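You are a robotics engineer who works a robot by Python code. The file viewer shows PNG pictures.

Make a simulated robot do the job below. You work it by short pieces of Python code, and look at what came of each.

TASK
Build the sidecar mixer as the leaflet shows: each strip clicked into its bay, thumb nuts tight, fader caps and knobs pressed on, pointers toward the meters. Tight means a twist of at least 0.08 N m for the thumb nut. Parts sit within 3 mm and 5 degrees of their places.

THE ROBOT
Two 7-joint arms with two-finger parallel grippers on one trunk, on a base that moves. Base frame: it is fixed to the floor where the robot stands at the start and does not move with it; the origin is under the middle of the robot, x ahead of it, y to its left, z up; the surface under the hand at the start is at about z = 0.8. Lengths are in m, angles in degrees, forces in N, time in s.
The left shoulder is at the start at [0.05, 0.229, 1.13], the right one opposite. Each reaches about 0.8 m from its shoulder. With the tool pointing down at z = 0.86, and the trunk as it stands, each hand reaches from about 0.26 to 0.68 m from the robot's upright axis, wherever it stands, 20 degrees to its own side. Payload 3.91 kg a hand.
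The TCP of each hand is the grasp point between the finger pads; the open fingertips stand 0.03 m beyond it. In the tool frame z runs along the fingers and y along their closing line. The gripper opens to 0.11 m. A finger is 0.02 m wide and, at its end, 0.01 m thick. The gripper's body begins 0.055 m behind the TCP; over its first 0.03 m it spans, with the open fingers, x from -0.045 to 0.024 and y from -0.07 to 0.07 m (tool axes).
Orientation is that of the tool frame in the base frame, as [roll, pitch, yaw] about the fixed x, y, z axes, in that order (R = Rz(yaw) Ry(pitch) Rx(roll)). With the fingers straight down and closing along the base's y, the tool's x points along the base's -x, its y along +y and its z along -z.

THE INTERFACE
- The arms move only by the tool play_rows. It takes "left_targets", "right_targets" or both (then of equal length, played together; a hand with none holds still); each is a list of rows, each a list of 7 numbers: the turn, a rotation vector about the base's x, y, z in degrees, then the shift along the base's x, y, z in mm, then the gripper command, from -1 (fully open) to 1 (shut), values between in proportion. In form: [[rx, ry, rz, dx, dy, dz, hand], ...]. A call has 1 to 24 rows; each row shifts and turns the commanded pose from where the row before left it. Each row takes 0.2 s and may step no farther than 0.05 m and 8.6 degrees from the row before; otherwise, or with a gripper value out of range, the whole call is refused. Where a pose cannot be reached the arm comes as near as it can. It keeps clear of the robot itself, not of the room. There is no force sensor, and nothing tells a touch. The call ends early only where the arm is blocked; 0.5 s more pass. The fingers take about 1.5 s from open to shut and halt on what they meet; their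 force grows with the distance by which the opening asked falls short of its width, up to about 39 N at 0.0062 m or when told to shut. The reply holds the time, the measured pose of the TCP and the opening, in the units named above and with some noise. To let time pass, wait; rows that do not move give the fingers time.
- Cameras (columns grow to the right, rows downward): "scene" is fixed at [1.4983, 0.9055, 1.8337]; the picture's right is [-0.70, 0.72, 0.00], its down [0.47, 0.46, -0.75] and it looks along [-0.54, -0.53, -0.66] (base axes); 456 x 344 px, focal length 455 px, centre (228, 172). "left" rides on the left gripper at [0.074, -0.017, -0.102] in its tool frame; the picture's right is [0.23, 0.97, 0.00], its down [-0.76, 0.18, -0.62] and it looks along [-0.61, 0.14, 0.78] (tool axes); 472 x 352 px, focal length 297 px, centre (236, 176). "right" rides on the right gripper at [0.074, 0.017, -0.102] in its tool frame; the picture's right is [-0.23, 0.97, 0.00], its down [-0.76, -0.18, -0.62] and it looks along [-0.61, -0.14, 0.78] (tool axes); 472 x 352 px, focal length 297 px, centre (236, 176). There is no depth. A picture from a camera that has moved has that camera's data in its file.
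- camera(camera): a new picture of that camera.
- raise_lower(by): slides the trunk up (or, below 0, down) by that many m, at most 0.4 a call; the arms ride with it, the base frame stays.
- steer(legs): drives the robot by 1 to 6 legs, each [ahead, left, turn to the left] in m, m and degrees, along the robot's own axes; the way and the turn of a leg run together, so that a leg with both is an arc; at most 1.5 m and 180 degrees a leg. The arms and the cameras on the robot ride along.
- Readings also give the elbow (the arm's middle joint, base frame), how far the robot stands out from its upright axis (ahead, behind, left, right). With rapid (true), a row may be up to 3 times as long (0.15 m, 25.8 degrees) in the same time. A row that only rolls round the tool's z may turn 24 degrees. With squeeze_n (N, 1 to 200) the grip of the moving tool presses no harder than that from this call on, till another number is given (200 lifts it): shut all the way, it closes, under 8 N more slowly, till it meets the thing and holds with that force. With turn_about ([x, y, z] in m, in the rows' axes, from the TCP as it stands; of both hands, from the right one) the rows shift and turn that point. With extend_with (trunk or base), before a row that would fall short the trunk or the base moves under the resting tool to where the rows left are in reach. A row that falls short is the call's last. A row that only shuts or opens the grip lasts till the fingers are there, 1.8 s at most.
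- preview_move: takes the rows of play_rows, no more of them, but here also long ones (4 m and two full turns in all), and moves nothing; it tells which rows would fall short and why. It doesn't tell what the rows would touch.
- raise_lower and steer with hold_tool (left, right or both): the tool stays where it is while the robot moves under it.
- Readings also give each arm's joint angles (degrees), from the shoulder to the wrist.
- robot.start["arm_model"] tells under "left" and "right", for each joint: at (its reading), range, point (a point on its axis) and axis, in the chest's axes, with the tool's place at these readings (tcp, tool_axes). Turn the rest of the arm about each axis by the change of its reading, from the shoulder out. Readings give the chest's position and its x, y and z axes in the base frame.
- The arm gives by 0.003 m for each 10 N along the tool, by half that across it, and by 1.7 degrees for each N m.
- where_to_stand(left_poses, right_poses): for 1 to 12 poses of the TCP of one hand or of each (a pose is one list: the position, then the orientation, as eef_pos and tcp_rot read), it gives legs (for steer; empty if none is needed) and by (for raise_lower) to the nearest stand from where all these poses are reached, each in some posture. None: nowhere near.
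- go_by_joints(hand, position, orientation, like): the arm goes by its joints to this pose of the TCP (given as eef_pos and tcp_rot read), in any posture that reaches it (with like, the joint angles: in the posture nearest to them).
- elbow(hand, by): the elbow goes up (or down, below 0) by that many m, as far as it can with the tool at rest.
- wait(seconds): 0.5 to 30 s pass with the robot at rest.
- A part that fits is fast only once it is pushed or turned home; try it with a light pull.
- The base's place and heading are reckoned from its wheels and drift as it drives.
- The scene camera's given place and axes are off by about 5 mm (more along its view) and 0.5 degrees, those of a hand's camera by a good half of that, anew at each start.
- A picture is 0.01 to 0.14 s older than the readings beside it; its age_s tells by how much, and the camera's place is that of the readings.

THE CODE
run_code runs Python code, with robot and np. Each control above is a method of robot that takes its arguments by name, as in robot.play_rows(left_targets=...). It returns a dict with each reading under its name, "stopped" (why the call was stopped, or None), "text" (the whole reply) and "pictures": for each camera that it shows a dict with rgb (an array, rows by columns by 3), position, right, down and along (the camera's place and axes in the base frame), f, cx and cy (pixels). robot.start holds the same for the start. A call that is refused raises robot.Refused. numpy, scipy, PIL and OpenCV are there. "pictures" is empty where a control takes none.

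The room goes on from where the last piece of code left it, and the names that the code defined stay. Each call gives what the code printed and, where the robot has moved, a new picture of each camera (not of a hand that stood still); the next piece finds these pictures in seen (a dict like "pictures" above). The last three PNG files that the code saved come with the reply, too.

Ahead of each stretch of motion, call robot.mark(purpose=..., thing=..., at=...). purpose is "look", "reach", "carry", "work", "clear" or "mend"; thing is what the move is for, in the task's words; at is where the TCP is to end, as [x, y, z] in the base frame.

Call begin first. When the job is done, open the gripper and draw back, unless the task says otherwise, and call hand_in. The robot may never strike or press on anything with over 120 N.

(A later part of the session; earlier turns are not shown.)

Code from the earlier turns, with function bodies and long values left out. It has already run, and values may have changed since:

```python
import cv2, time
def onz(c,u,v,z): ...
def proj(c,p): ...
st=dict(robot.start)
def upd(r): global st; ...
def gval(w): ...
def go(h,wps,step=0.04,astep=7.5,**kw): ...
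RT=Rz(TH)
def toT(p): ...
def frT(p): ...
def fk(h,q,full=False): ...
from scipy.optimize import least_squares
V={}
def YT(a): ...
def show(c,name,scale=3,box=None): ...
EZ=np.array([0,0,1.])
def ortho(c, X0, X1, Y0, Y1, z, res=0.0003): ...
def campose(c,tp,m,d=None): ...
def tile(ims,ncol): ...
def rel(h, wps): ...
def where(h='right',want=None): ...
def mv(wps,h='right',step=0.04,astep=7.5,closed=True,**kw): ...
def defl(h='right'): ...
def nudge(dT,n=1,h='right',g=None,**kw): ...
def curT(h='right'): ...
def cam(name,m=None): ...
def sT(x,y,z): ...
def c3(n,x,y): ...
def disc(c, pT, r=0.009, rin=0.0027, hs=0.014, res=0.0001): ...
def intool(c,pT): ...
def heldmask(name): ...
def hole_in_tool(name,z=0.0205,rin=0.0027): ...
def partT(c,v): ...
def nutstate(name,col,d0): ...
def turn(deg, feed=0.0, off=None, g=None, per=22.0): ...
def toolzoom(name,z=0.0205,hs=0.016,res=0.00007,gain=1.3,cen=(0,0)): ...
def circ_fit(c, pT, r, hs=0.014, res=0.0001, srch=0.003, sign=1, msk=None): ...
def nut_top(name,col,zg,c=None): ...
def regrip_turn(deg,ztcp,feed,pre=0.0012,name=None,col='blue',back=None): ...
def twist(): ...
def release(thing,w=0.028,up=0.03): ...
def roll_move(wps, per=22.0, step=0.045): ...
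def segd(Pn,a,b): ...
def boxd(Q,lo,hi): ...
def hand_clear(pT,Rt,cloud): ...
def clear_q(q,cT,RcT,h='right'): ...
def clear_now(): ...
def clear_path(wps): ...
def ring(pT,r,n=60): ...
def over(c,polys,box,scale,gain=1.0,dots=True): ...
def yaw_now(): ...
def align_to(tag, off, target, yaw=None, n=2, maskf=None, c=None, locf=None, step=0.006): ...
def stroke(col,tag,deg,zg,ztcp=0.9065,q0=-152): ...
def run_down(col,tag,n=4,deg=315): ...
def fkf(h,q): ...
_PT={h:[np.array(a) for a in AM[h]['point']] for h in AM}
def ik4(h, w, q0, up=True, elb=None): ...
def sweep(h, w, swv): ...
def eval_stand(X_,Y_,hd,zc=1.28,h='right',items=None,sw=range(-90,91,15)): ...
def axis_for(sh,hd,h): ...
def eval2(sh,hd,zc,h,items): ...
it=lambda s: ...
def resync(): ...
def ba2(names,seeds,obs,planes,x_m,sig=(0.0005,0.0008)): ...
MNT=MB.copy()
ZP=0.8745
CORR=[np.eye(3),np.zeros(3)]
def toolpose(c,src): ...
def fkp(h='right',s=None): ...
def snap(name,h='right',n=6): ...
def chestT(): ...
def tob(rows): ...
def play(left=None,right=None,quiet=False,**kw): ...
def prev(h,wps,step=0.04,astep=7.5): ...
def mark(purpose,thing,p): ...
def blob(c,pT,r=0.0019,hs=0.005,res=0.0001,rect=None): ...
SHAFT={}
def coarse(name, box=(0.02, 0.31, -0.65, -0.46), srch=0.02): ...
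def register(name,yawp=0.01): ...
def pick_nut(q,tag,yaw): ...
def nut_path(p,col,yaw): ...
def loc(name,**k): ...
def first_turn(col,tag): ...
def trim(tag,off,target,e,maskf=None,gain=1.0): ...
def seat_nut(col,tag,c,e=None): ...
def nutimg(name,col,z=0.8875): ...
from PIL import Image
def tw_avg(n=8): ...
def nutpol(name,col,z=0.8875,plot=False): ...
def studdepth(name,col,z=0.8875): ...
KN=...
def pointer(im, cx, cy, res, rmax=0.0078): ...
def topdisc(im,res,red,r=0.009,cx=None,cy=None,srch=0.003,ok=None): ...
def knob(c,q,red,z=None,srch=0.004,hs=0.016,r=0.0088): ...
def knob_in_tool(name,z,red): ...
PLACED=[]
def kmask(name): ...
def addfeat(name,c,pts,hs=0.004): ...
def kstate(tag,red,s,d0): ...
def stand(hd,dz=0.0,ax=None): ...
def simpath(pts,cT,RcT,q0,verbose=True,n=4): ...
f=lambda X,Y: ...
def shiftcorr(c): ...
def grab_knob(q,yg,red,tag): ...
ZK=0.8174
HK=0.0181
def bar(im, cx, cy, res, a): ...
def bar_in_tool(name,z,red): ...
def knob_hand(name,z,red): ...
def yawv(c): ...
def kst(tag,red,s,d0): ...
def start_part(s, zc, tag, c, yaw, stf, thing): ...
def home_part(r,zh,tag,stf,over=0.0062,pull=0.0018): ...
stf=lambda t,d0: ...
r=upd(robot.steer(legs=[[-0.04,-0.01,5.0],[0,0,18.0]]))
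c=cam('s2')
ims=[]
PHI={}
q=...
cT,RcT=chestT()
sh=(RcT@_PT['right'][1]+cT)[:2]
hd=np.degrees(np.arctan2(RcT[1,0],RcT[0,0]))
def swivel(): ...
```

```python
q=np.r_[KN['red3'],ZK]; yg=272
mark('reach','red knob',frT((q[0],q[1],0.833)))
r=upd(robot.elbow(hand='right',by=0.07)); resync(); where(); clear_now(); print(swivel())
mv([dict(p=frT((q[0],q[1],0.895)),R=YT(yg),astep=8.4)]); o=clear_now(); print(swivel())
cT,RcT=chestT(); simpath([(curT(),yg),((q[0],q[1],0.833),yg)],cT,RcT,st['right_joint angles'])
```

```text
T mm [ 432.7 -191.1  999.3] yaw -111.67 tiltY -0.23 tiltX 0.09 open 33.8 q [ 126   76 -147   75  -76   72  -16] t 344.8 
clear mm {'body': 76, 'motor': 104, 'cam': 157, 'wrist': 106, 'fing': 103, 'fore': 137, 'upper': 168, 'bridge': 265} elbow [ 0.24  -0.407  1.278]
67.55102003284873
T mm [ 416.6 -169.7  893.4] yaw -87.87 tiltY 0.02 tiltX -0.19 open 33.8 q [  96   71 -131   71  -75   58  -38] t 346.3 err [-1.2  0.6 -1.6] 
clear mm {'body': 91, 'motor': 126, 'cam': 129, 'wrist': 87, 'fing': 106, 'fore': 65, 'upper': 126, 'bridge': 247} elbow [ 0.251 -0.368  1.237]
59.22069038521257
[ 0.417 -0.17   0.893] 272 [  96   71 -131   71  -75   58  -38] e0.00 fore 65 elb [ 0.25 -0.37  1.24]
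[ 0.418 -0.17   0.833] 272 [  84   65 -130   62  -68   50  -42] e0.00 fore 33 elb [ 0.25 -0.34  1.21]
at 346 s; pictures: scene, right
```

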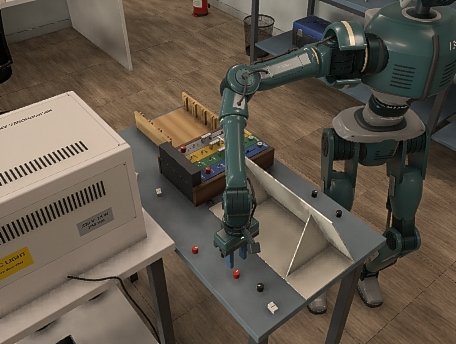

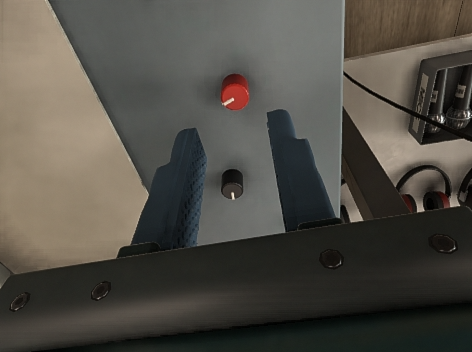

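```python
def knob_at(name,q,red):
    cc=cam(name); o=knob(cc,q,red,r=0.0077,srch=0.004); im=ortho(cc,o['p'][0]-0.014,o['p'][0]+0.014,o['p'][1]-0.014,o['p'][1]+0.014,ZK,0.0001); x,y,a=bar(im,140,140,0.0001,o['phi1'])
    p=o['p']+np.array([(140-y)*0.0001,(140-x)*0.0001,0])-0.001*np.array([np.cos(np.radians(a)),np.sin(np.radians(a)),0])
    print(name,'knob',np.round(p*1000,1),'circle diff',np.round((o['p']-p)[:2]*1000,1),'inl %.2f phi %.1f %.1f'%(o['inl'],a,o['phi1'])); return p,a,o
def grab_knob(q,yg,red,tag):
    mv([dict(p=frT((q[0],q[1],0.848)),R=YT(yg),step=0.018),dict(p=frT((q[0],q[1],0.833)),step=0.008)]); z0=curT()[2]
    go('right',[dict(g=1.0,n=1)],quiet=True,squeeze_n=200); snap(tag+'g'); z=(z0+curT()[2])/2-ZK
    h_,a,k=knob_hand(tag+'g',z,red); print('in hand',np.round(h_*1000,2),'circle',np.round(k['p']*1000,2),'psi %.1f %.1f'%(a,k['psi1']),'open',st['right_opening'],'z',round(z0,4),round(curT()[2],4))
    Image.fromarray(k['im']).resize((560,560)).save('cmp2.png'); return h_,a
snap('t0h'); p,a,o=knob_at('t0h',q,True); print(knob_at('t0h',KN['blk1'],False)[:2])
hk,psi=grab_knob(p,yg,True,'t0'); clear_now(); print(swivel())
```

```text
t0h knob [ 416.6 -169.7  817.4] circle diff [-0.  -0.2] inl 0.82 phi -159.4 -159.4
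t0h knob [ 399.2 -246.   817.4] circle diff [0.8 0.7] inl 0.70 phi -95.2 -95.9
(array([ 0.3992, -0.246 ,  0.8174]), np.float64(-95.22690735506039))
T mm [ 416.7 -169.2  832.8] yaw -87.96 tiltY 0.04 tiltX -0.05 open 33.8 q [  82   66 -124   63  -71   52  -41] t 347.9 err [ 0.1  0.5 -0.2] 
in hand [-0.65  0.17 15.76] circle [-0.82  0.13 15.76] psi -73.6 -71.9 open 0.0165 z 0.8328 0.8335
clear mm {'body': 88, 'motor': 131, 'cam': 126, 'wrist': 94, 'fing': 97, 'fore': 31, 'upper': 94, 'bridge': 246} elbow [ 0.252 -0.343  1.205]
53.56858336739226
at 349 s; pictures: scene, right, cmp2.png
```

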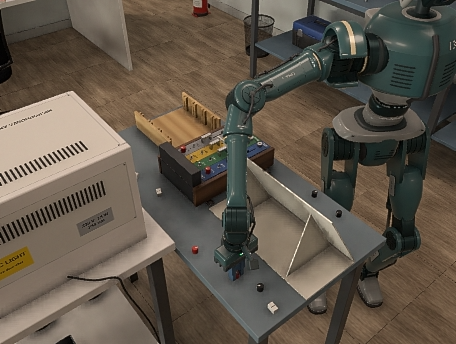

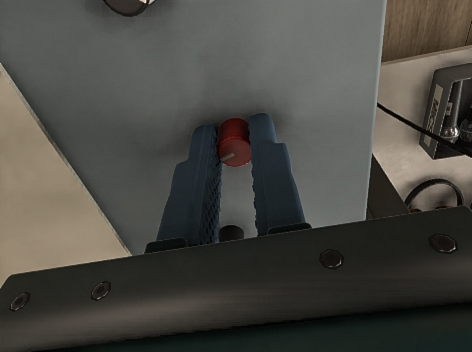

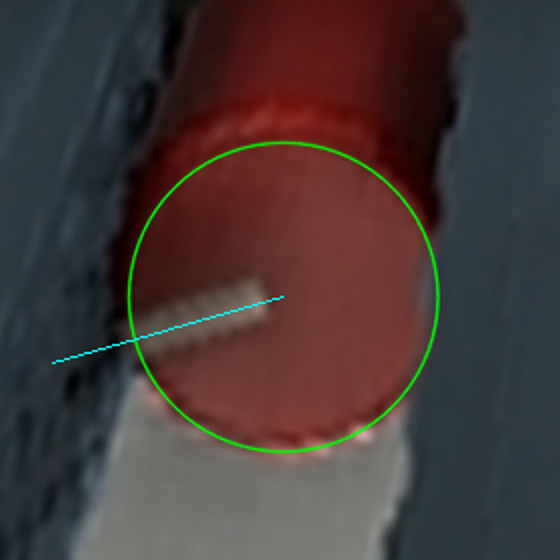

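```python
def to_shaft(sg,yp,thing,pts,zh=0.936):
    mark('carry',thing,frT((sg[0],sg[1],0.911))); p=curT(); y0=yaw_now()
    pts=[(tuple(p+[0.001,0,0.03]),y0)]+pts+[((sg[0]-0.001,sg[1],0.958),yp),((sg[0],sg[1],zh),yp)]
    cT,RcT=chestT(); P_=[(tuple(p),y0)]+pts; ys=np.degrees(np.unwrap(np.radians([y for _,y in P_]))); simpath([(a,float(round(y,1))) for (a,_),y in zip(P_,ys)],cT,RcT,st['right_joint angles'])
    w=[dict(p=frT(a),R=YT(y),astep=16,step=0.045) for a,y in pts]; w[0]['step']=0.02; w[-2]['step']=0.025; w[-2]['astep']=8; w[-1]['step']=0.012
    return w
sg=SHAFT['gain','yellow']; yp=72.3
w=to_shaft(sg,yp,'red knob',[((0.42,-0.20,0.93),265),((0.41,-0.40,0.985),200),((0.36,-0.53,0.987),130),((0.28,-0.575,0.978),80)])
mv(w,rapid=True); clear_now(); print(swivel())
snap('t1'); V['t1']['mask']=kmask('t1'); register('t1'); V['t1']['mask']=kmask('t1'); c=loc('t1'); print(np.round((partT(c,hk)-sg)*1000,1))
h_,a,k=knob_hand('t1',hk[2],True); print(np.round(h_*1000,2),a,k['psi1'])
```

```text
[ 0.417 -0.17   0.834] -87.9 [  82   66 -124   63  -71   52  -41] e0.00 fore 32 elb [ 0.25 -0.34  1.21]
[ 0.418 -0.17   0.864] -87.9 [  87   69 -125   67  -74   55  -39] e0.00 fore 36 elb [ 0.25 -0.36  1.22]
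[ 0.42 -0.2   0.93] -95.0 [  98   79 -123   76  -82   66  -31] e0.00 fore 56 elb [ 0.24 -0.41  1.24]
[ 0.41  -0.4    0.985] -160.0 [ 103  111 -108   85  -94   83   14] e0.00 body 62 brid 66 elb [ 0.15 -0.55  1.21]
[ 0.36  -0.53   0.987] -230.0 [ 101  129 -102   87  -97   87   68] e0.00 moto 60 wris 68 brid 28 elb [ 0.07 -0.6   1.2 ]
[ 0.28  -0.575  0.978] -280.0 [ 102  146 -101   99 -100   87  114] e0.00 brid 20 elb [-0.02 -0.63  1.18]
[ 0.272 -0.579  0.958] -287.7 [ 100  147 -104   99 -100   83  121] e0.00 brid 4 elb [-0.02 -0.63  1.19]
[ 0.273 -0.579  0.936] -287.7 [ 102  147 -108   98 -102   81  121] e0.00 brid 3 elb [-0.02 -0.63  1.18]
T mm [ 272.7 -581.   935.6] yaw 72.25 tiltY -0.08 tiltX 0.27 open 16.5 q [  95  145 -109   98  -96   74  121] t 353.2 err [-0.2 -1.8 -0.4] 
clear mm {'body': 122, 'motor': 112, 'cam': 183, 'wrist': 121, 'fing': 139, 'fore': 139, 'upper': 311, 'bridge': 3} elbow [-0.012 -0.629  1.208]
82.05726879092666
coarse [-1.394   2.8585  0.    ]
t1 8 T [ 271.3 -578.8  935.8] d [-1.4  2.2  0.1] [-0.05  0.01 -0.35] res px 0.18
t1 8 T [ 271.3 -578.8  935.8] d [-1.4  2.2  0.1] [-0.05  0.01 -0.35] res px 0.18
chest in table frame [-0.2774 -0.2439  1.2349] heading 59.03
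t1 7 T [ 271.1 -578.6  935.4] d [-0.2  0.2 -0.3] [-0.01  0.04 -0.12] res px 0.11
[-1.7  1.3 31.4]
[-0.47 -0.11 15.76] -71.23848631640163 -70.69958772417863
at 353 s; pictures: scene, right
```

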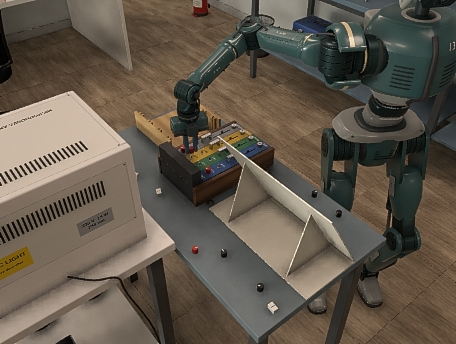

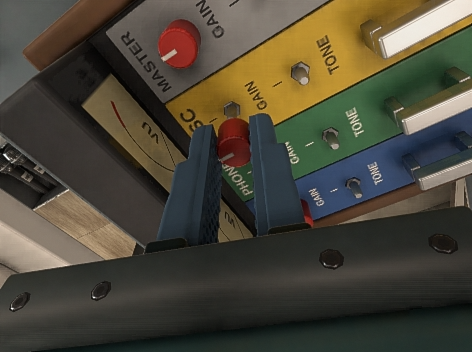

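```python
def chk(c):
    out=[]
    for k,s in SHAFT.items():
        if k in PLACED or k[0]=='lever': continue
        try: b=blob(c,s)
        except Exception: b=None
        if b is not None: out.append((b-s)[:2]*1000); print('  ',k,np.round(out[-1],2),end='')
    print(); return np.array(out)
e_=chk(c)
hk=np.array([-0.00055,0.0,hk[2]]); yp=71.4; stf=lambda t,d0: kst(t,True,sg,d0)
if len(e_) and np.abs(np.median(e_,0)).max()<0.4:
    r=start_part(sg,0.8882+HK,'t2',c,yp,stf,'red knob')
    if r: ok=home_part(r,0.8945,'t2',stf,pull=0.0022); print(ok); where()
```

```text
('tone', 'blue') [ 0.2 -0. ]   ('tone', 'green') [ 0.13 -0.11]   ('tone', 'yellow') [-0.05 -0.1 ]
t2a n 7 err mm [0.26 0.74 1.76] T mm [ 273.7 -579.1  925.6] yaw 71.41 tiltY -0.20 tiltX 0.26 open 16.5 q [  94  143 -112   96  -96   70  122] t 354.1 
  trim 7 [-0.43 -0.15  0.57]
t2b n 6 top z 902.5 off [-0.2 -0.2] in hand [ 0.11 -0.09] phi 0.4 defl [-0.5 -0.4  0.2] 
t2c n 6 top z 894.7 off [-0.1  0. ] in hand [ 0.2 -0.3] phi 3.0 defl [ 0.2 -0.   6.1] 
t2d n 5 top z 894.4 off [0.1 0.4] in hand [ 0.08 -0.23] phi 1.8 defl [ 0.1 -1.  -1.9] 
  pull mm 2.1 rise -0.3
True
T mm [ 273.1 -580.4  910.8] yaw 71.45 tiltY -0.08 tiltX 0.19 open 16.5 q [  83  138 -118   94  -86   57  122] t 357.4
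at 357 s; pictures: scene, right
```

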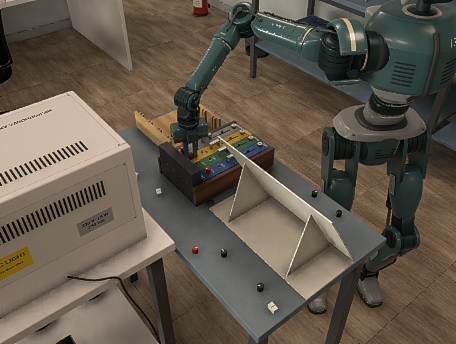

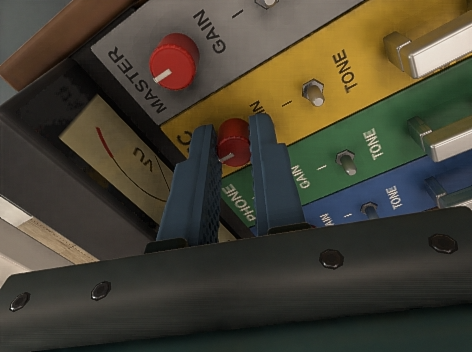

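```python
def placed_phi(name,keys,red=None,c=None):
    c=c or loc(name,verbose=False); ims=[]
    for key in keys:
        s=SHAFT[key]; im=ortho(c,s[0]-0.014,s[0]+0.014,s[1]-0.014,s[1]+0.014,0.8946,0.0001); a0,a1=pointer(im,140,140,0.0001); x,y,a=bar(im,140,140,0.0001,a1)
        print(name,key,'phi %.1f (centre-based %.1f, %.1f)'%(a,a0,a1),'bar end',np.round([(140-y)*0.1,(140-x)*0.1],2)); ims.append(im)
    return ims
PLACED.append(('gain','yellow')); mark('clear','red knob',frT((sg[0],sg[1],0.98)))
go('right',[dict(g=gval(0.026),n=1)],quiet=True); snap('t3'); V['t3']['mask']=kmask('t3')
Image.fromarray(tile(placed_phi('t3',[('gain','yellow'),('gain','grey')]),2)).resize((1124,562)).save('cmp2.png')
```

```text
t3 ('gain', 'yellow') phi -1.7 (centre-based 1.3, -1.5) bar end [0.94 0.19]
t3 ('gain', 'grey') phi -0.3 (centre-based 0.4, -0.9) bar end [0.9  0.06]
at 358 s; pictures: scene, right, cmp2.png
```

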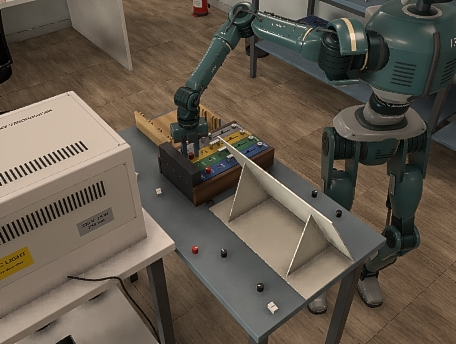

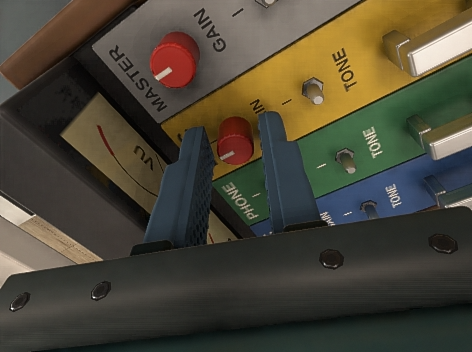

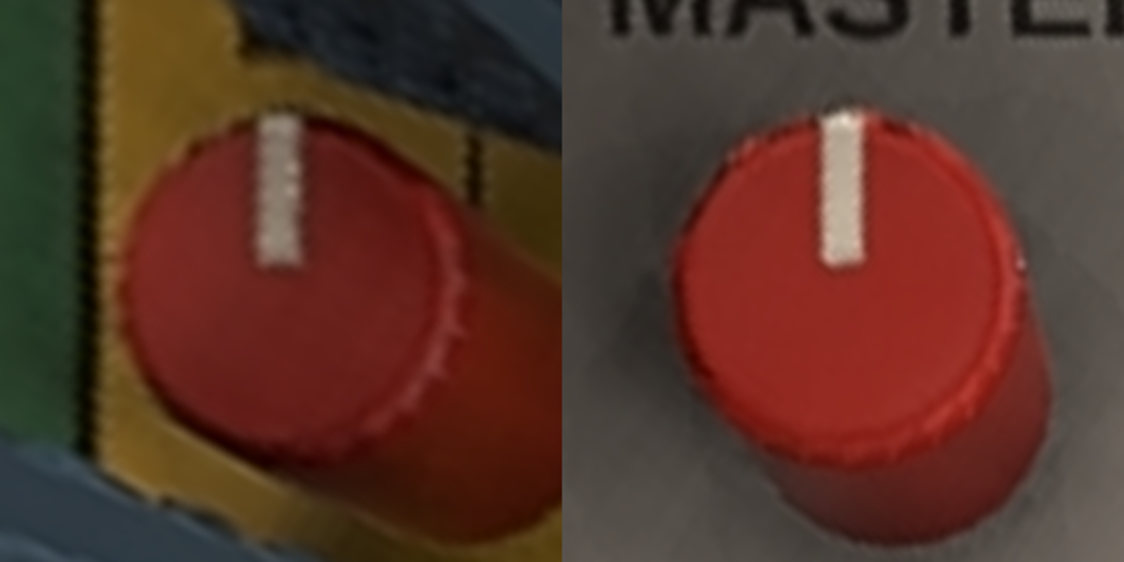

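```python
c1=loc('t1',verbose=False); addfeat('t1',c1,[(0.255,-0.629,ZP),(0.255,-0.62,ZP),(0.2435,-0.579,ZP),(0.212,-0.574,ZP),(0.212,-0.528,ZP),(0.255,-0.584,ZP)],hs=0.0045)
def from_shaft(pts,thing,q,w=0.034):
    p=curT(); y0=yaw_now(); mark('reach',thing,frT((q[0],q[1],0.833)))
    pts=[(tuple(p+[-0.0005,0,0.028]),y0)]+pts
    cT,RcT=chestT(); P_=[(tuple(p),y0)]+pts; ys=np.degrees(np.unwrap(np.radians([y for _,y in P_]))); simpath([(a,float(round(y,1))) for (a,_),y in zip(P_,ys)],cT,RcT,st['right_joint angles'])
    W=[dict(p=frT(a),R=YT(y),astep=16,step=0.045) for a,y in pts]; W[0]['step']=0.015; W[2]['g']=gval(w); W[-1]['step']=0.03; W[-1]['astep']=8
    return W
q=np.r_[KN['red2'],ZK]; yg=250
w=from_shaft([((0.277,-0.575,0.978),80),((0.36,-0.52,0.988),135),((0.42,-0.40,0.985),205),((0.452,-0.315,0.94),245),((q[0],q[1],0.895),yg)],'red knob',q)
mv(w,rapid=True); clear_now(); print(swivel())
cT,RcT=chestT(); simpath([(curT(),yg),((q[0],q[1],0.833),yg)],cT,RcT,st['right_joint angles'])
snap('v0h'); p,a,o=knob_at('v0h',q,True)
```

```text
covered (0.255, -0.629, 0.8745)
[ 0.274 -0.58   0.912] 71.4 [  83  138 -118   95  -87   57  122] e0.00 brid 3 elb [ 0.02 -0.62  1.26]
[ 0.273 -0.58   0.94 ] 71.4 [  80  140 -113   97  -85   60  122] e0.00 brid 3 elb [ 0.01 -0.62  1.28]
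[ 0.277 -0.575  0.978] 80.0 [  77  141 -106   99  -83   65  114] e0.00 brid 3 elb [ 0.01 -0.62  1.29]
[ 0.36  -0.52   0.988] 135.0 [  80  126 -101   88  -83   71   64] e0.00 brid 22 elb [ 0.08 -0.6   1.27]
[ 0.42  -0.4    0.985] 205.0 [ 82 107 -98  82 -85  75   7] e0.00 moto 62 brid 29 elb [ 0.16 -0.54  1.25]
[ 0.452 -0.315  0.94 ] 245.0 [  80   91 -103   71  -82   68  -28] e0.00  elb [ 0.22 -0.47  1.24]
[ 0.456 -0.307  0.895] 250.0 [  75   85 -107   65  -76   60  -35] e0.00  elb [ 0.23 -0.44  1.23]
T mm [ 455.2 -305.9  896.2] yaw -109.94 tiltY 0.20 tiltX -0.03 open 33.4 q [  72   86 -102   65  -77   62  -35] t 361.9 err [-0.5  1.1  1.2] 
clear mm {'body': 112, 'motor': 138, 'cam': 180, 'wrist': 126, 'fing': 112, 'fore': 69, 'upper': 123, 'bridge': 137} elbow [ 0.228 -0.444  1.225]
63.71625699961739
[ 0.455 -0.306  0.896] 250 [  72   86 -102   65  -77   62  -35] e0.00 fore 69 elb [ 0.23 -0.44  1.23]
[ 0.456 -0.307  0.833] 250 [  63   78 -106   56  -68   52  -40] e0.00 fore 37 elb [ 0.24 -0.41  1.2 ]
v0h knob [ 455.4 -307.2  817.4] circle diff [-0.6 -0.2] inl 0.73 phi 161.2 161.5
at 362 s; pictures: scene, right
```

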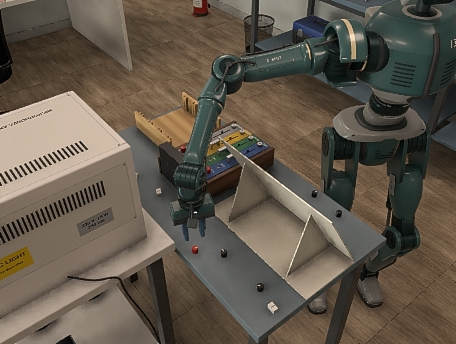

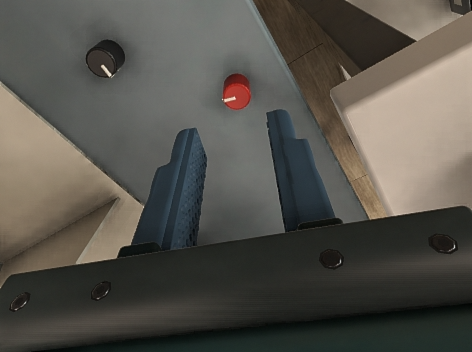

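```python
pb,ab,_=knob_at('v0h',KN['blk1'],False); KN['blk1']=tuple(pb[:2]); PHI['blk1']=ab
hk,psi=grab_knob(p,yg,True,'v0'); clear_now()
sg=SHAFT['gain','green']; yp=float(np.mean([-psi,-(a-yg+180)%360-180 if False else yg-a])); print('yp',yp)
if 0.0155<st['right_opening']<0.018 and abs(hk[0])<0.002:
    w=to_shaft(sg,yp,'red knob',[((0.448,-0.325,0.93),243),((0.415,-0.42,0.985),190),((0.35,-0.52,0.987),130),((0.28,-0.535,0.978),95)])
    mv(w,rapid=True); clear_now()
    snap('v1'); V['v1']['mask']=kmask('v1'); c=loc('v1',prior=0.002); print(np.round((partT(c,hk)-sg)*1000,1)); e_=chk(c)
    h_,a2,k=knob_hand('v1',hk[2],True); print(np.round(h_*1000,2),a2,k['psi1'])
```

```text
v0h knob [ 399.7 -245.5  817.4] circle diff [0.1 0.1] inl 0.96 phi -95.3 -95.2
T mm [ 455.5 -307.4  830.8] yaw -110.11 tiltY -0.11 tiltX -0.31 open 33.4 q [  60   77 -104   55  -68   52  -40] t 363.2 err [ 0.1 -0.2 -2.2] 
in hand [ 1.1   0.26 13.55] circle [ 1.33  0.1  13.55] psi -89.3 -88.8 open 0.017 z 0.8308 0.8311
clear mm {'body': 93, 'motor': 119, 'cam': 183, 'wrist': 128, 'fing': 99, 'fore': 37, 'upper': 94, 'bridge': 133} elbow [ 0.238 -0.41   1.2  ]
yp 89.05728360928642
[ 0.456 -0.307  0.831] -110.2 [  60   78 -104   55  -68   52  -40] e0.00 fore 37 elb [ 0.24 -0.41  1.2 ]
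[ 0.457 -0.307  0.861] -110.2 [  65   81 -103   60  -72   56  -37] e0.00 fore 41 elb [ 0.23 -0.43  1.21]
[ 0.448 -0.325  0.93 ] -117.0 [ 71  92 -97  71 -80  65 -27] e0.00 fore 61 elb [ 0.22 -0.47  1.24]
[ 0.415 -0.42   0.985] -170.0 [ 71 110 -93  82 -80  70  20] e0.00 brid 60 elb [ 0.16 -0.54  1.27]
[ 0.35  -0.52   0.987] -230.0 [ 68 126 -99  90 -76  63  69] e0.00 moto 61 wris 68 brid 28 elb [ 0.09 -0.59  1.31]
[ 0.28  -0.535  0.978] -265.0 [  64  137 -104  104  -77   55  105] e0.00 moto 66 brid 20 elb [ 0.04 -0.6   1.34]
[ 0.272 -0.533  0.958] -270.9 [  64  136 -108  105  -78   51  112] e0.00 moto 69 brid 6 elb [ 0.04 -0.6   1.33]
[ 0.273 -0.533  0.936] -270.9 [  66  133 -112  103  -80   48  113] e0.00 moto 69 brid 5 elb [ 0.06 -0.6   1.32]
T mm [ 272.4 -533.6  936.9] yaw 89.30 tiltY 0.08 tiltX 0.20 open 17.0 q [  67  134 -112  103  -80   50  112] t 368.0 err [-0.5 -0.4  0.9] 
clear mm {'body': 91, 'motor': 69, 'cam': 145, 'wrist': 74, 'fing': 103, 'fore': 96, 'upper': 316, 'bridge': 6} elbow [ 0.051 -0.601  1.319]
v1 14 T [ 271.9 -533.4  936.2] d [-0.4  0.2 -0.7] [-0.04  0.01 -0.22] res px 0.16
[-1.3 -1.3 34.4]
   ('tone', 'green') [ 0.14 -0.01]
[ 1.31  0.07 13.55] -87.00830777869118 -86.97773893531172
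at 368 s; pictures: scene, right, cmp2.png
```

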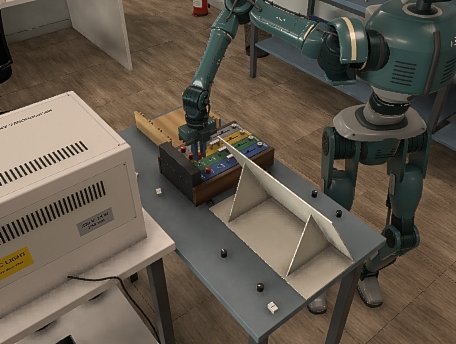

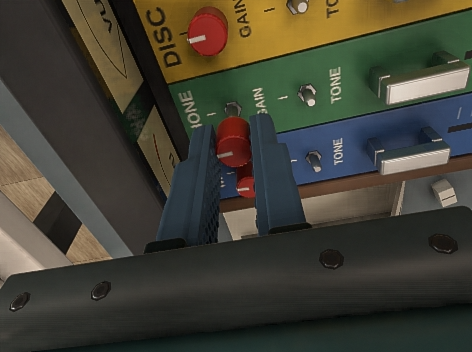

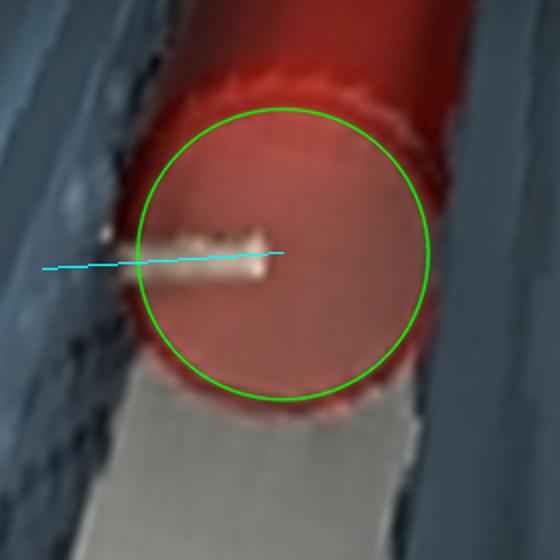

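```python
hk=np.array([0.00098,0.0,0.0140]); yp=88.3; stf=lambda t,d0: kst(t,True,sg,d0)
r=start_part(sg,0.8882+HK,'v2',c,yp,stf,'red knob'); ok=False
if r: ok=home_part(r,0.8945,'v2',stf,pull=0.0022); print(ok); where()
if ok:
    PLACED.append(('gain','green')); mark('clear','red knob',frT((sg[0],sg[1],0.98)))
    go('right',[dict(g=gval(0.026),n=1)],quiet=True); snap('v3'); V['v3']['mask']=kmask('v3')
    Image.fromarray(tile(placed_phi('v3',[('gain','green')])+placed_phi('v1',[('gain','yellow')]),2)).resize((1124,562)).save('cmp2.png')
```

```text
v2a n 11 err mm [ 0.89  0.29 -0.13] T mm [ 274.5 -532.7  921.9] yaw 88.29 tiltY -0.01 tiltX 0.23 open 17.0 q [  68  132 -114  102  -81   48  114] t 369.1 
  trim 11 [-0.35 -0.44 -1.02]
  trim 10 [-0.5  -0.14 -0.49]
v2b n 11 top z 902.8 off [-0.1  0. ] in hand [ 0.03 -0.  ] phi 1.1 defl [-0.3 -0.  -0.2] 
v2c n 10 top z 894.6 off [0.1 0. ] in hand [-0.   -0.08] phi 0.8 defl [-0.2  0.4  6.6] 
v2d n 11 top z 897.9 off [0.1 0.2] in hand [-0.02 -0.08] phi 0.6 defl [ 0.3 -0.2  1. ] 
  pull mm -1.2 rise 3.3
False
T mm [ 273.5 -532.2  912.4] yaw 88.32 tiltY -0.07 tiltX 0.22 open 17.0 q [  68  131 -116  101  -81   46  114] t 372.6
at 373 s; pictures: scene, right
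```

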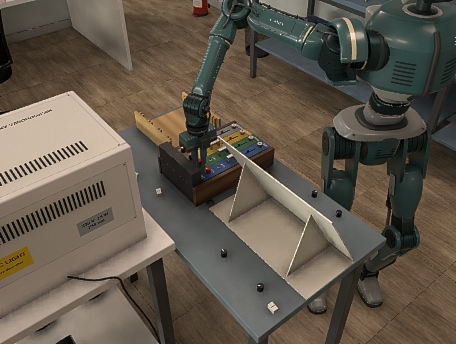

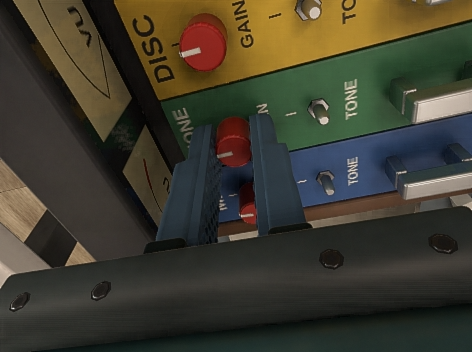

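```python
mark('mend','red knob',frT((sg[0],sg[1],0.9085))); d0=r[2]
nudge((0,0,-0.0033-0.0065),3); pt,df,sl=stf('v2e',d0); z1=pt[2]
nudge((0,0,0.0065+0.0016),3); pt,df,sl=stf('v2f',d0); print('rise',(pt[2]-z1)*1000)
if pt[2]<0.8952:
    PLACED.append(('gain','green')); mark('clear','red knob',frT((sg[0],sg[1],0.98)))
    go('right',[dict(g=gval(0.026),n=1)],quiet=True); snap('v3'); V['v3']['mask']=kmask('v3'); c=loc('v3'); print('hand rose to',partT(c,hk)[2])
    Image.fromarray(tile(placed_phi('v3',[('gain','green'),('gain','yellow')]),2)).resize((1124,562)).save('cmp2.png')
```

```text
v2e n 10 top z 894.2 off [ 0. -0.] in hand [-0.04 -0.07] phi 0.3 defl [-0.4 -0.5  6.9] 
v2f n 11 top z 895.2 off [0.3 0. ] in hand [-0.04 -0.08] phi 0.5 defl [ 0.8 -0.6 -0.4] 
rise 1.0217013430976474
v3 10 T [ 273.  -532.3  909.5] d [-0.8  0.2 -0.1] [-0.03  0.02 -0.18] res px 0.2
hand rose to 0.8954721475018562
v3 ('gain', 'green') phi 1.4 (centre-based -1.6, 1.2) bar end [ 1.16 -0.19]
v3 ('gain', 'yellow') phi -0.6 (centre-based 0.4, -1.1) bar end [1.   0.08]
at 375 s; pictures: scene, right, cmp2.png
```

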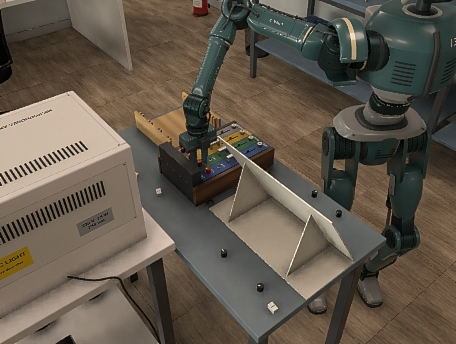

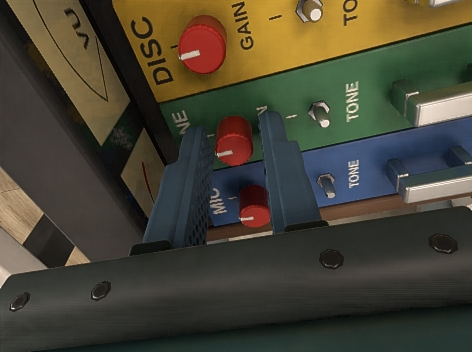

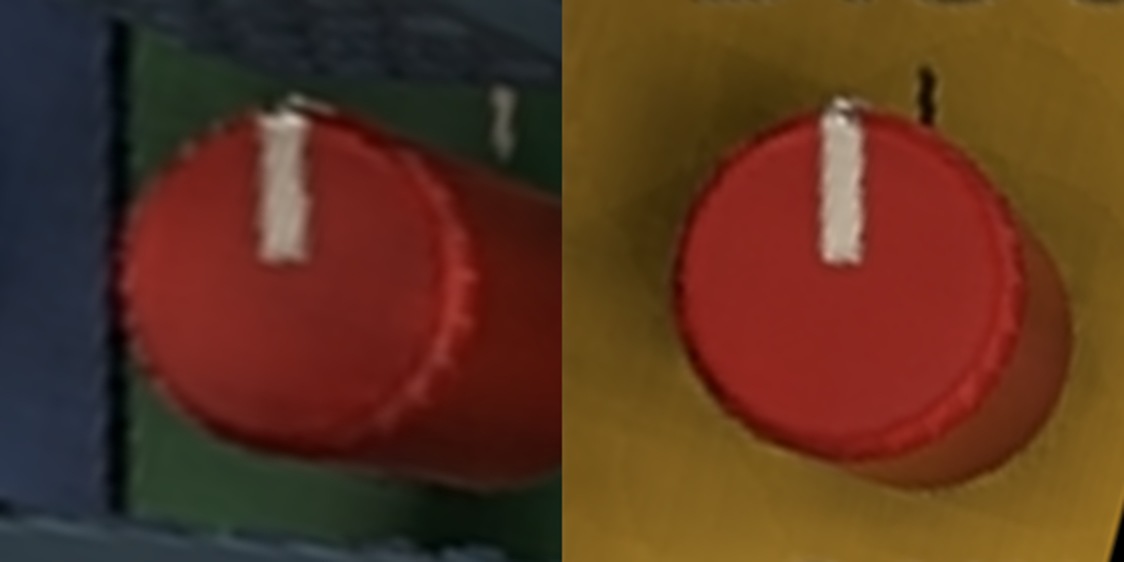

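```python
def relz(n0,n1,hk_):
    c0=loc(n0,verbose=False); g=lambda n: cv2.cvtColor(np.asarray(V[n]['rgb']).astype(np.uint8),cv2.COLOR_RGB2GRAY)
    m=np.zeros((352,472),np.uint8); cv2.fillConvexPoly(m,np.round(proj(c0,np.array([frT((x,y,ZP)) for x,y in ((0.2,-0.645),(0.305,-0.645),(0.305,-0.468),(0.2,-0.468))]))).astype(np.int32),255)
    bad=V[n0]['mask']|V[n1]['mask']
    for k,s in SHAFT.items():
        P_=np.array([frT((s[0]+0.006*np.cos(a),s[1]+0.006*np.sin(a),z)) for a in np.arange(0,6.28,0.5) for z in (ZP,0.889)]) 
        if ((P_-c0['position'])@c0['along']).min()>0.02: cv2.fillConvexPoly(bad,cv2.convexHull(np.round(proj(c0,P_)).astype(np.int32)),255)
    m[cv2.dilate(bad,np.ones((11,11)))>0]=0
    p0=cv2.goodFeaturesToTrack(g(n0),120,0.04,4,mask=m); p1,ok_,err=cv2.calcOpticalFlowPyrLK(g(n0),g(n1),p0,None,winSize=(11,11),maxLevel=2)
    p0=p0[ok_[:,0]>0,0]; p1=p1[ok_[:,0]>0,0]; X=np.array([onz(c0,*u,ZP) for u in p0])
    f=lambda d: np.r_[(proj(campose(V[n0],c0['tp'],MNT,d),X)-p1).ravel()/0.1,d[3:]/0.003]
    s=least_squares(f,np.zeros(6),loss='soft_l1',x_scale=0.001); c1=campose(V[n0],c0['tp'],MNT,s.x)
    print(n0,'->',n1,len(X),'knob moved',np.round((partT(c1,hk_)-partT(c0,hk_))*1000,2),'rot',np.round(np.degrees(RT.T@s.x[3:]),2),'res %.2f'%(np.median(np.abs(s.fun))*0.1))
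for a,b in [('v2c','v2e'),('v2e','v2f'),('v2f','v3'),('v2c','v2d'),('t2c','t2d'),('t2d','t3'),('l2c','l2d'),('l2c','l2e'),('k7','k8'),('k7','k5'),('k7','k10')]: relz(a,b,np.array([0,0,0.015]))
```

```text
v2c -> v2e 90 knob moved [ 0.   -0.04 -0.49] rot [-0.02  0.    0.01] res 0.06
v2e -> v2f 80 knob moved [0.26 0.01 1.01] rot [0.13 0.24 0.08] res 0.05
v2f -> v3 86 knob moved [-0.27  0.01  0.31] rot [0.02 0.03 0.01] res 0.03
v2c -> v2d 90 knob moved [0.06 0.14 3.29] rot [0.04 0.05 0.04] res 0.05
t2c -> t2d 103 knob moved [ 0.02 -0.06  0.08] rot [0.09 0.15 0.04] res 0.04
t2d -> t3 98 knob moved [0.22 0.21 1.19] rot [ 0.01 -0.02 -0.  ] res 0.04
l2c -> l2d 87 knob moved [ 0.06 -0.02  0.04] rot [0.02 0.22 0.07] res 0.02
l2c -> l2e 87 knob moved [ 0.06 -0.02  0.03] rot [0.02 0.19 0.08] res 0.02
k7 -> k8 61 knob moved [ 0.22 -0.08  0.39] rot [0.05 0.26 0.04] res 0.10
k7 -> k5 61 knob moved [-0.06  0.05  0.02] rot [-0.08  0.02  0.08] res 0.04
k7 -> k10 61 knob moved [ 0.4  -0.05  0.05] rot [-0.1   0.09 -0.02] res 0.07
at 375 s; pictures: none, as the robot has not moved
```

```python
def relz2(n0,n1):
    c0=loc(n0,verbose=False); g=lambda n: cv2.cvtColor(np.asarray(V[n]['rgb']).astype(np.uint8),cv2.COLOR_RGB2GRAY)
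    m=np.zeros((352,472),np.uint8); cv2.fillConvexPoly(m,np.round(proj(c0,np.array([frT((x,y,ZP)) for x,y in ((0.2,-0.645),(0.305,-0.645),(0.305,-0.468),(0.2,-0.468))]))).astype(np.int32),255)
    bad=V[n0]['mask']|V[n1]['mask']
    for k,s in SHAFT.items():
        P_=np.array([frT((s[0]+0.006*np.cos(a),s[1]+0.006*np.sin(a),z)) for a in np.arange(0,6.28,0.5) for z in (ZP,0.889)]) 
        if ((P_-c0['position'])@c0['along']).min()>0.02: cv2.fillConvexPoly(bad,cv2.convexHull(np.round(proj(c0,P_)).astype(np.int32)),255)
    m[cv2.dilate(bad,np.ones((11,11)))>0]=0
    p0=cv2.goodFeaturesToTrack(g(n0),120,0.04,4,mask=m); p1,ok_,err=cv2.calcOpticalFlowPyrLK(g(n0),g(n1),p0,None,winSize=(11,11),maxLevel=2)
    p0=p0[ok_[:,0]>0,0]; p1=p1[ok_[:,0]>0,0]; X=np.array([onz(c0,*u,ZP) for u in p0]); Y=np.array([toT(x)[1] for x in X]); gr=np.abs(Y+0.533)<0.02
    f=lambda d: np.r_[(proj(campose(V[n0],c0['tp'],MNT,d[:6]),X+np.outer(gr,EZ)*d[6])-p1).ravel()/0.1,d[3:6]/0.003]
    s=least_squares(f,np.zeros(7),loss='soft_l1',x_scale=0.001); c1=campose(V[n0],c0['tp'],MNT,s.x[:6])
    print(n0,n1,'green pts',gr.sum(),'green strip dz %.2f'%(s.x[6]*1000),'hand',np.round((partT(c1,hk)-partT(c0,hk))*1000,2))
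for a,b in [('v2c','v2e'),('v2e','v2f'),('v2f','v3')]: relz2(a,b)
def topz(name,key):
    c=loc(name,verbose=False); s=SHAFT[key]; im=ortho(c,s[0]-0.014,s[0]+0.014,s[1]-0.014,s[1]+0.014,0.8946,0.0001); a0,a1=pointer(im,140,140,0.0001); x,y,a=bar(im,140,140,0.0001,a1)
    e=np.array([(140-y)*1e-4-0.001,(140-x)*1e-4]); v=(np.r_[s[:2],0.8946]-toT(c['position'])); t=v[:2]/-v[2]; dz=(e@t)/(t@t)
    print(name,key,'n',c['n'],'top z %.2f'%((0.8946+dz)*1000),'side %.2f'%(np.linalg.norm(e-t*dz)*1000),'tan %.2f'%np.linalg.norm(t),'phi %.1f'%a)
for n,k in [('v2b','green'),('v2c','green'),('v2d','green'),('v2e','green'),('v2f','green'),('v3','green'),('v3','blue'),('t3','yellow'),('t2c','yellow'),('t2d','yellow'),('l2c','blue'),('l2e','blue'),('k11','grey'),('k7','grey'),('k8','grey'),('k10','grey')]:
    try: topz(n,('gain',k))
    except Exception as e: print(n,k,e)
```

```text
v2c v2e green pts 30 green strip dz 0.02 hand [ 0.   -0.04 -0.49]
v2e v2f green pts 28 green strip dz 0.01 hand [0.27 0.   1.01]
v2f v3 green pts 25 green strip dz -0.00 hand [-0.27  0.01  0.31]
v2b ('gain', 'green') n 11 top z 888.83 side 3.98 tan 0.63 phi 79.0
v2c ('gain', 'green') n 10 top z 894.75 side 0.12 tan 0.68 phi 0.8
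v2d ('gain', 'green') n 11 top z 898.38 side 0.20 tan 0.66 phi 0.8
v2e ('gain', 'green') n 10 top z 894.25 side 0.08 tan 0.68 phi 0.6
v2f ('gain', 'green') n 11 top z 895.40 side 0.36 tan 0.68 phi 0.6
v3 ('gain', 'green') n 10 top z 894.38 side 0.20 tan 0.67 phi 1.4
v3 ('gain', 'blue') n 10 top z 894.36 side 0.59 tan 1.07 phi -4.6
t3 ('gain', 'yellow') n 9 top z 894.95 side 0.15 tan 0.67 phi -1.8
t2c ('gain', 'yellow') n 10 top z 894.70 side 0.20 tan 0.68 phi 3.5
t2d ('gain', 'yellow') n 10 top z 894.79 side 0.17 tan 0.68 phi 2.5
l2c ('gain', 'blue') n 10 top z 894.51 side 0.25 tan 0.67 phi -0.7
l2e ('gain', 'blue') n 10 top z 894.48 side 0.33 tan 0.67 phi -0.4
k11 ('gain', 'grey') n 9 top z 894.25 side 0.16 tan 0.70 phi -0.0
k7 ('gain', 'grey') n 9 top z 894.54 side 0.14 tan 0.67 phi -0.1
k8 ('gain', 'grey') n 9 top z 894.81 side 0.11 tan 0.68 phi -0.3
k10 ('gain', 'grey') n 9 top z 894.05 side 0.24 tan 0.67 phi -0.7
at 375 s; pictures: none, as the robot has not moved
```

```python
PLACED.remove(('gain','green')); mark('mend','red knob',frT((sg[0],sg[1],0.9095)))
go('right',[dict(g=1.0,n=1)],quiet=True,squeeze_n=200); snap('v4'); V['v4']['mask']=kmask('v4'); c=loc('v4',verbose=False)
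h_,a,k=knob_hand('v4',toT(c['tp'][0])[2]-0.8943,True); hk=h_.copy(); print(np.round(hk*1000,2),a); d0=defl()
nudge((0,0,0.0085),3); pt,df,sl=stf('v5',d0)
if pt[2]>0.900:
    nudge((0,0,-(pt[2]-0.8945)-0.0065),5); pt,df,sl=stf('v6',d0)
```

```text
[ 0.9  -0.12 15.24] -86.59218196978287
v5 n 11 top z 903.0 off [ 0.5 -0.2] in hand [0.01 0.  ] phi 1.7 defl [ 0.4 -0.2  0.1] 
v6 n 11 top z 894.1 off [ 0.3 -0.1] in hand [0.   0.01] phi 1.5 defl [ 0.2 -0.3  6. ]
at 378 s; pictures: scene, right
```

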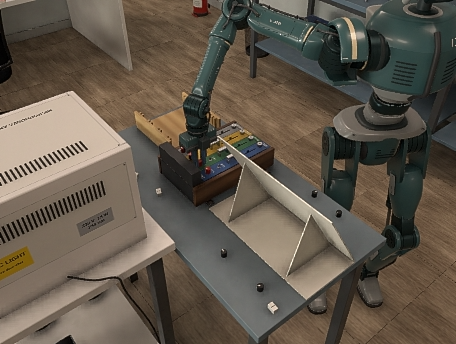

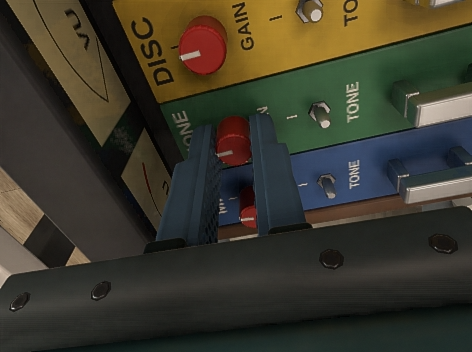

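```python
nudge((0,0,0.0079),5); pt,df,sl=stf('v7',d0); relz('v6','v7',hk); relz('v2e','v6',hk); relz('v4','v6',hk); topz('v6',('gain','green')); topz('v7',('gain','green'))
```

```text
v7 n 11 top z 894.6 off [0.3 0. ] in hand [ 0.01 -0.01] phi 1.7 defl [-0.5 -0.6 -1.6] 
v6 -> v7 81 knob moved [0.02 0.19 0.35] rot [0.03 0.11 0.04] res 0.05
v2e -> v6 80 knob moved [ 0.07 -0.23  1.25] rot [0.14 0.08 0.01] res 0.04
v4 -> v6 92 knob moved [ 0.09 -0.22 -0.13] rot [-0.02 -0.11 -0.05] res 0.04
v6 ('gain', 'green') n 11 top z 894.07 side 0.25 tan 0.68 phi 1.8
v7 ('gain', 'green') n 11 top z 894.77 side 0.25 tan 0.67 phi 1.9
at 379 s; pictures: scene
```

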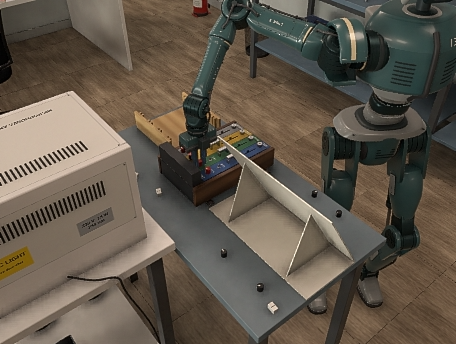

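```python
nudge((0,0,0.0007),2); pt,df,sl=stf('v8',d0); relz('v7','v8',hk); topz('v8',('gain','green'))
```

```text
v8 n 11 top z 897.5 off [ 0.6 -0.1] in hand [0.02 0.  ] phi 1.9 defl [0.  0.1 1.4] 
v7 -> v8 89 knob moved [ 0.32 -0.22  3.08] rot [ 0.07  0.01 -0.04] res 0.05
v8 ('gain', 'green') n 11 top z 897.70 side 0.61 tan 0.66 phi 1.0
at 380 s; pictures: scene, right
```

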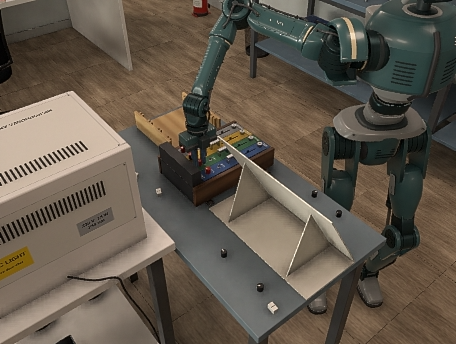

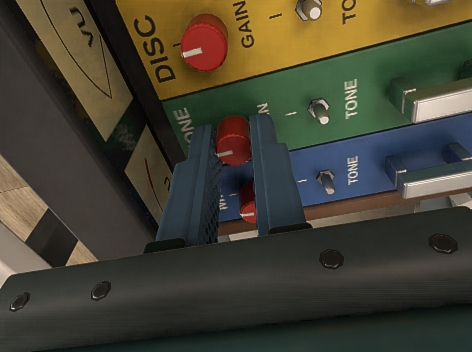

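```python
nudge((0,0,0.0064),2); nudge((-0.0002,0,-0.015),5); pt,df,sl=stf('v9',d0)
nudge((0,0,0.0074),5); pt,df,sl=stf('v10',d0); relz('v9','v10',hk)
PLACED.append(('gain','green')); mark('clear','red knob',frT((sg[0],sg[1],0.95)))
go('right',[dict(g=gval(0.026),n=1)],quiet=True); snap('v11'); V['v11']['mask']=kmask('v11'); relz('v10','v11',hk); topz('v10',('gain','green')); topz('v11',('gain','green'))
```

```text
v9 n 11 top z 894.1 off [ 0.3 -0. ] in hand [ 0. -0.] phi 1.6 defl [ 0.3 -0.6  7.1] 
v10 n 11 top z 894.5 off [0.3 0.1] in hand [-0.03 -0.  ] phi 1.2 defl [-0.1 -0.  -0.4] 
v9 -> v10 83 knob moved [-0.06  0.1   0.33] rot [0.11 0.13 0.01] res 0.06
v10 -> v11 88 knob moved [ 0.6  -0.42  1.44] rot [ 0.03 -0.04 -0.01] res 0.05
v10 ('gain', 'green') n 11 top z 894.73 side 0.23 tan 0.67 phi 1.6
v11 ('gain', 'green') n 10 top z 894.81 side 0.20 tan 0.67 phi 1.2
at 384 s; pictures: scene, right
```

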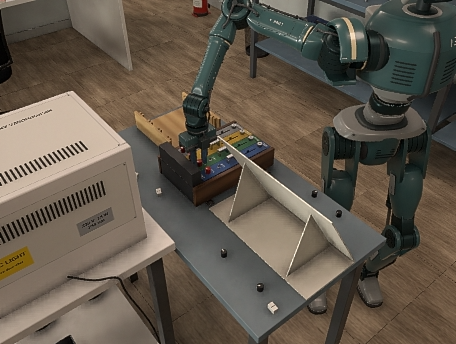

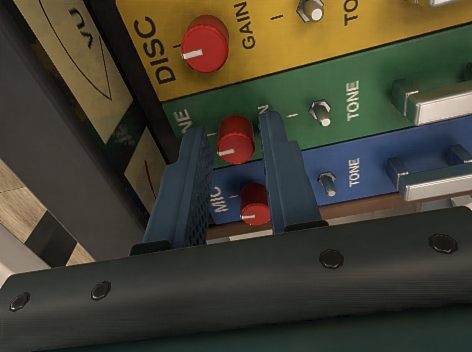

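```python
sg=SHAFT['gain','grey']; mark('mend','red knob',frT((sg[0],sg[1],0.91))); p=curT()
w=[dict(p=frT(p+[0,0,0.026]),step=0.015),dict(p=frT((sg[0],sg[1],0.938)),R=YT(90),g=gval(0.028),step=0.03)]
prev('right',rel('right',w)); mv(w); snap('w0'); V['w0']['mask']=kmask('w0'); c=loc('w0',prior=0.002); topz('w0',('gain','grey'))
PLACED.remove(('gain','grey'))
c,e=align_to('w1',np.zeros(3),np.r_[sg[:2],0.9102],yaw=90,c=c,maskf=kmask,step=0.012); topz('w1',('gain','grey'))
```

```text
6 every row is in reach
T mm [ 273.2 -626.7  938.4] yaw 90.07 tiltY -0.04 tiltX -0.37 open 27.6 q [  73  137 -117   88  -74   53   92] t 385.7 err [ 0.3 -1.5  0.4] 
w0 8 T [ 272.5 -626.   937.9] d [-0.7  0.7 -0.5] [-0.01  0.05 -0.04] res px 0.11
w0 ('gain', 'grey') n 7 top z 894.63 side 0.00 tan 0.54 phi -0.1
w1 n 2 err mm [0.12 0.32 0.97] T mm [ 272.9 -624.8  911.1] yaw 90.10 tiltY -0.28 tiltX -0.01 open 27.6 q [  75  136 -120   87  -74   51   92] t 386.8 
w1 ('gain', 'grey') n 2 top z 894.66 side 0.35 tan 0.67 phi -0.3
at 387 s; pictures: scene, right
```

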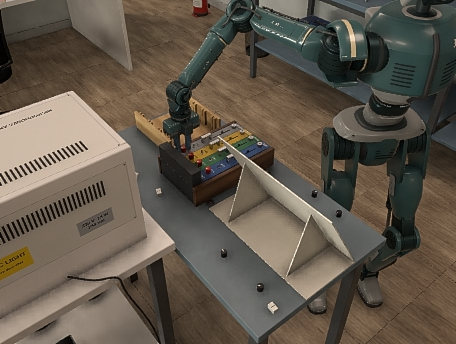

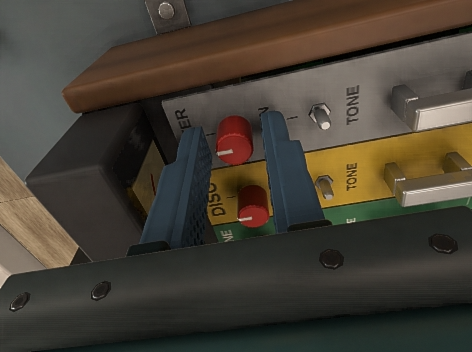

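```python
c0=loc('w0',verbose=False); addfeat('w0',c0,[(0.212,-0.629,ZP),(0.212,-0.62,ZP),(0.2435,-0.625,ZP),(0.255,-0.632,ZP),(0.193,-0.6245,0.898),(0.212,-0.574,ZP)],hs=0.004)
go('right',[dict(g=1.0,n=1)],quiet=True,squeeze_n=200); snap('w2'); V['w2']['mask']=kmask('w2'); c=loc('w2')
h_,a,k=knob_hand('w2',toT(c['tp'][0])[2]-0.8945,True); hk=h_.copy(); print(np.round(hk*1000,2),a); d0=defl(); stf=lambda t,d0: kst(t,True,sg,d0)
nudge((0,0,0.0018),3); pt,df,sl=stf('w3',d0); relz('w2','w3',hk)
```

```text
w2 6 T [ 272.5 -624.5  910.3] d [-0.9  0.8 -0.9] [-0.    0.01  0.  ] res px 0.1
[ 0.2  -0.03 15.82] -89.77438773349064
w3 n 7 top z 895.6 off [-0.5  0.4] in hand [ 0.03 -0.  ] phi 0.6 defl [-0.2  0.1 -0.7] 
w2 -> w3 39 knob moved [ 0.14 -0.08  1.09] rot [-0.04  0.35  0.17] res 0.05
at 388 s; pictures: scene, right
```

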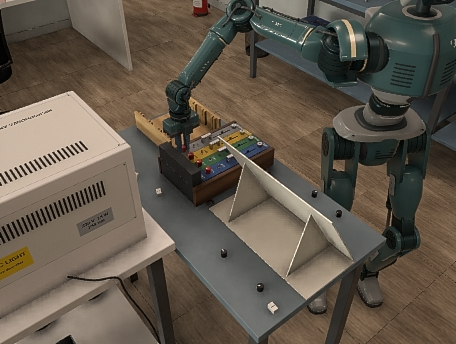

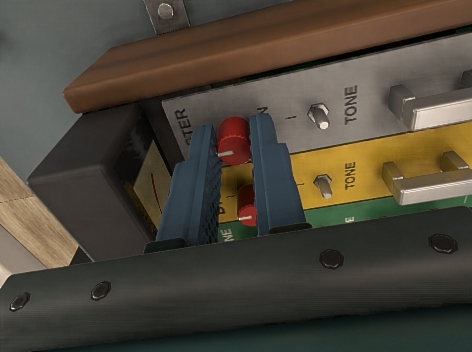

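```python
nudge((0,0,0.0072),2); pt,df,sl=stf('w4',d0); zc=pt[2]-df[2]     # commanded height of the knob's top
nudge((-0.0002,0,0.888-zc),5); pt,df,sl=stf('w5',d0)
nudge((0,0,0.0074),5); pt,df,sl=stf('w6',d0); relz('w5','w6',hk)
PLACED.append(('gain','grey')); mark('clear','red knob',frT((sg[0],sg[1],0.95)))
go('right',[dict(g=gval(0.026),n=1)],quiet=True); snap('w7'); V['w7']['mask']=kmask('w7'); relz('w6','w7',hk)
for n in ('w1','w2','w5','w6','w7'): topz(n,('gain','grey'))
```

```text
w4 n 7 top z 902.4 off [-0.5  0.5] in hand [-0.03 -0.02] phi -0.3 defl [ 0.   0.2 -1.2] 
w5 n 5 top z 894.6 off [-0.4  0.5] in hand [-0.02 -0.02] phi -0.0 defl [0.3 0.6 5.9] 
w6 n 6 top z 894.8 off [-0.3  0.3] in hand [ 0.02 -0.02] phi 0.5 defl [ 0.2 -0.2 -1.6] 
w5 -> w6 41 knob moved [ 0.29 -0.2   0.19] rot [0.06 0.37 0.16] res 0.04
w6 -> w7 32 knob moved [-1.12  0.95  0.15] rot [-0.01 -0.17 -0.06] res 0.03
w1 ('gain', 'grey') n 6 top z 894.88 side 0.04 tan 0.67 phi -0.7
w2 ('gain', 'grey') n 6 top z 895.20 side 0.44 tan 0.67 phi 0.0
w5 ('gain', 'grey') n 5 top z 895.18 side 0.48 tan 0.67 phi -0.1
w6 ('gain', 'grey') n 6 top z 895.11 side 0.35 tan 0.67 phi 0.4
w7 ('gain', 'grey') n 6 top z 894.95 side 0.24 tan 0.67 phi 0.6
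at 392 s; pictures: scene, right
```

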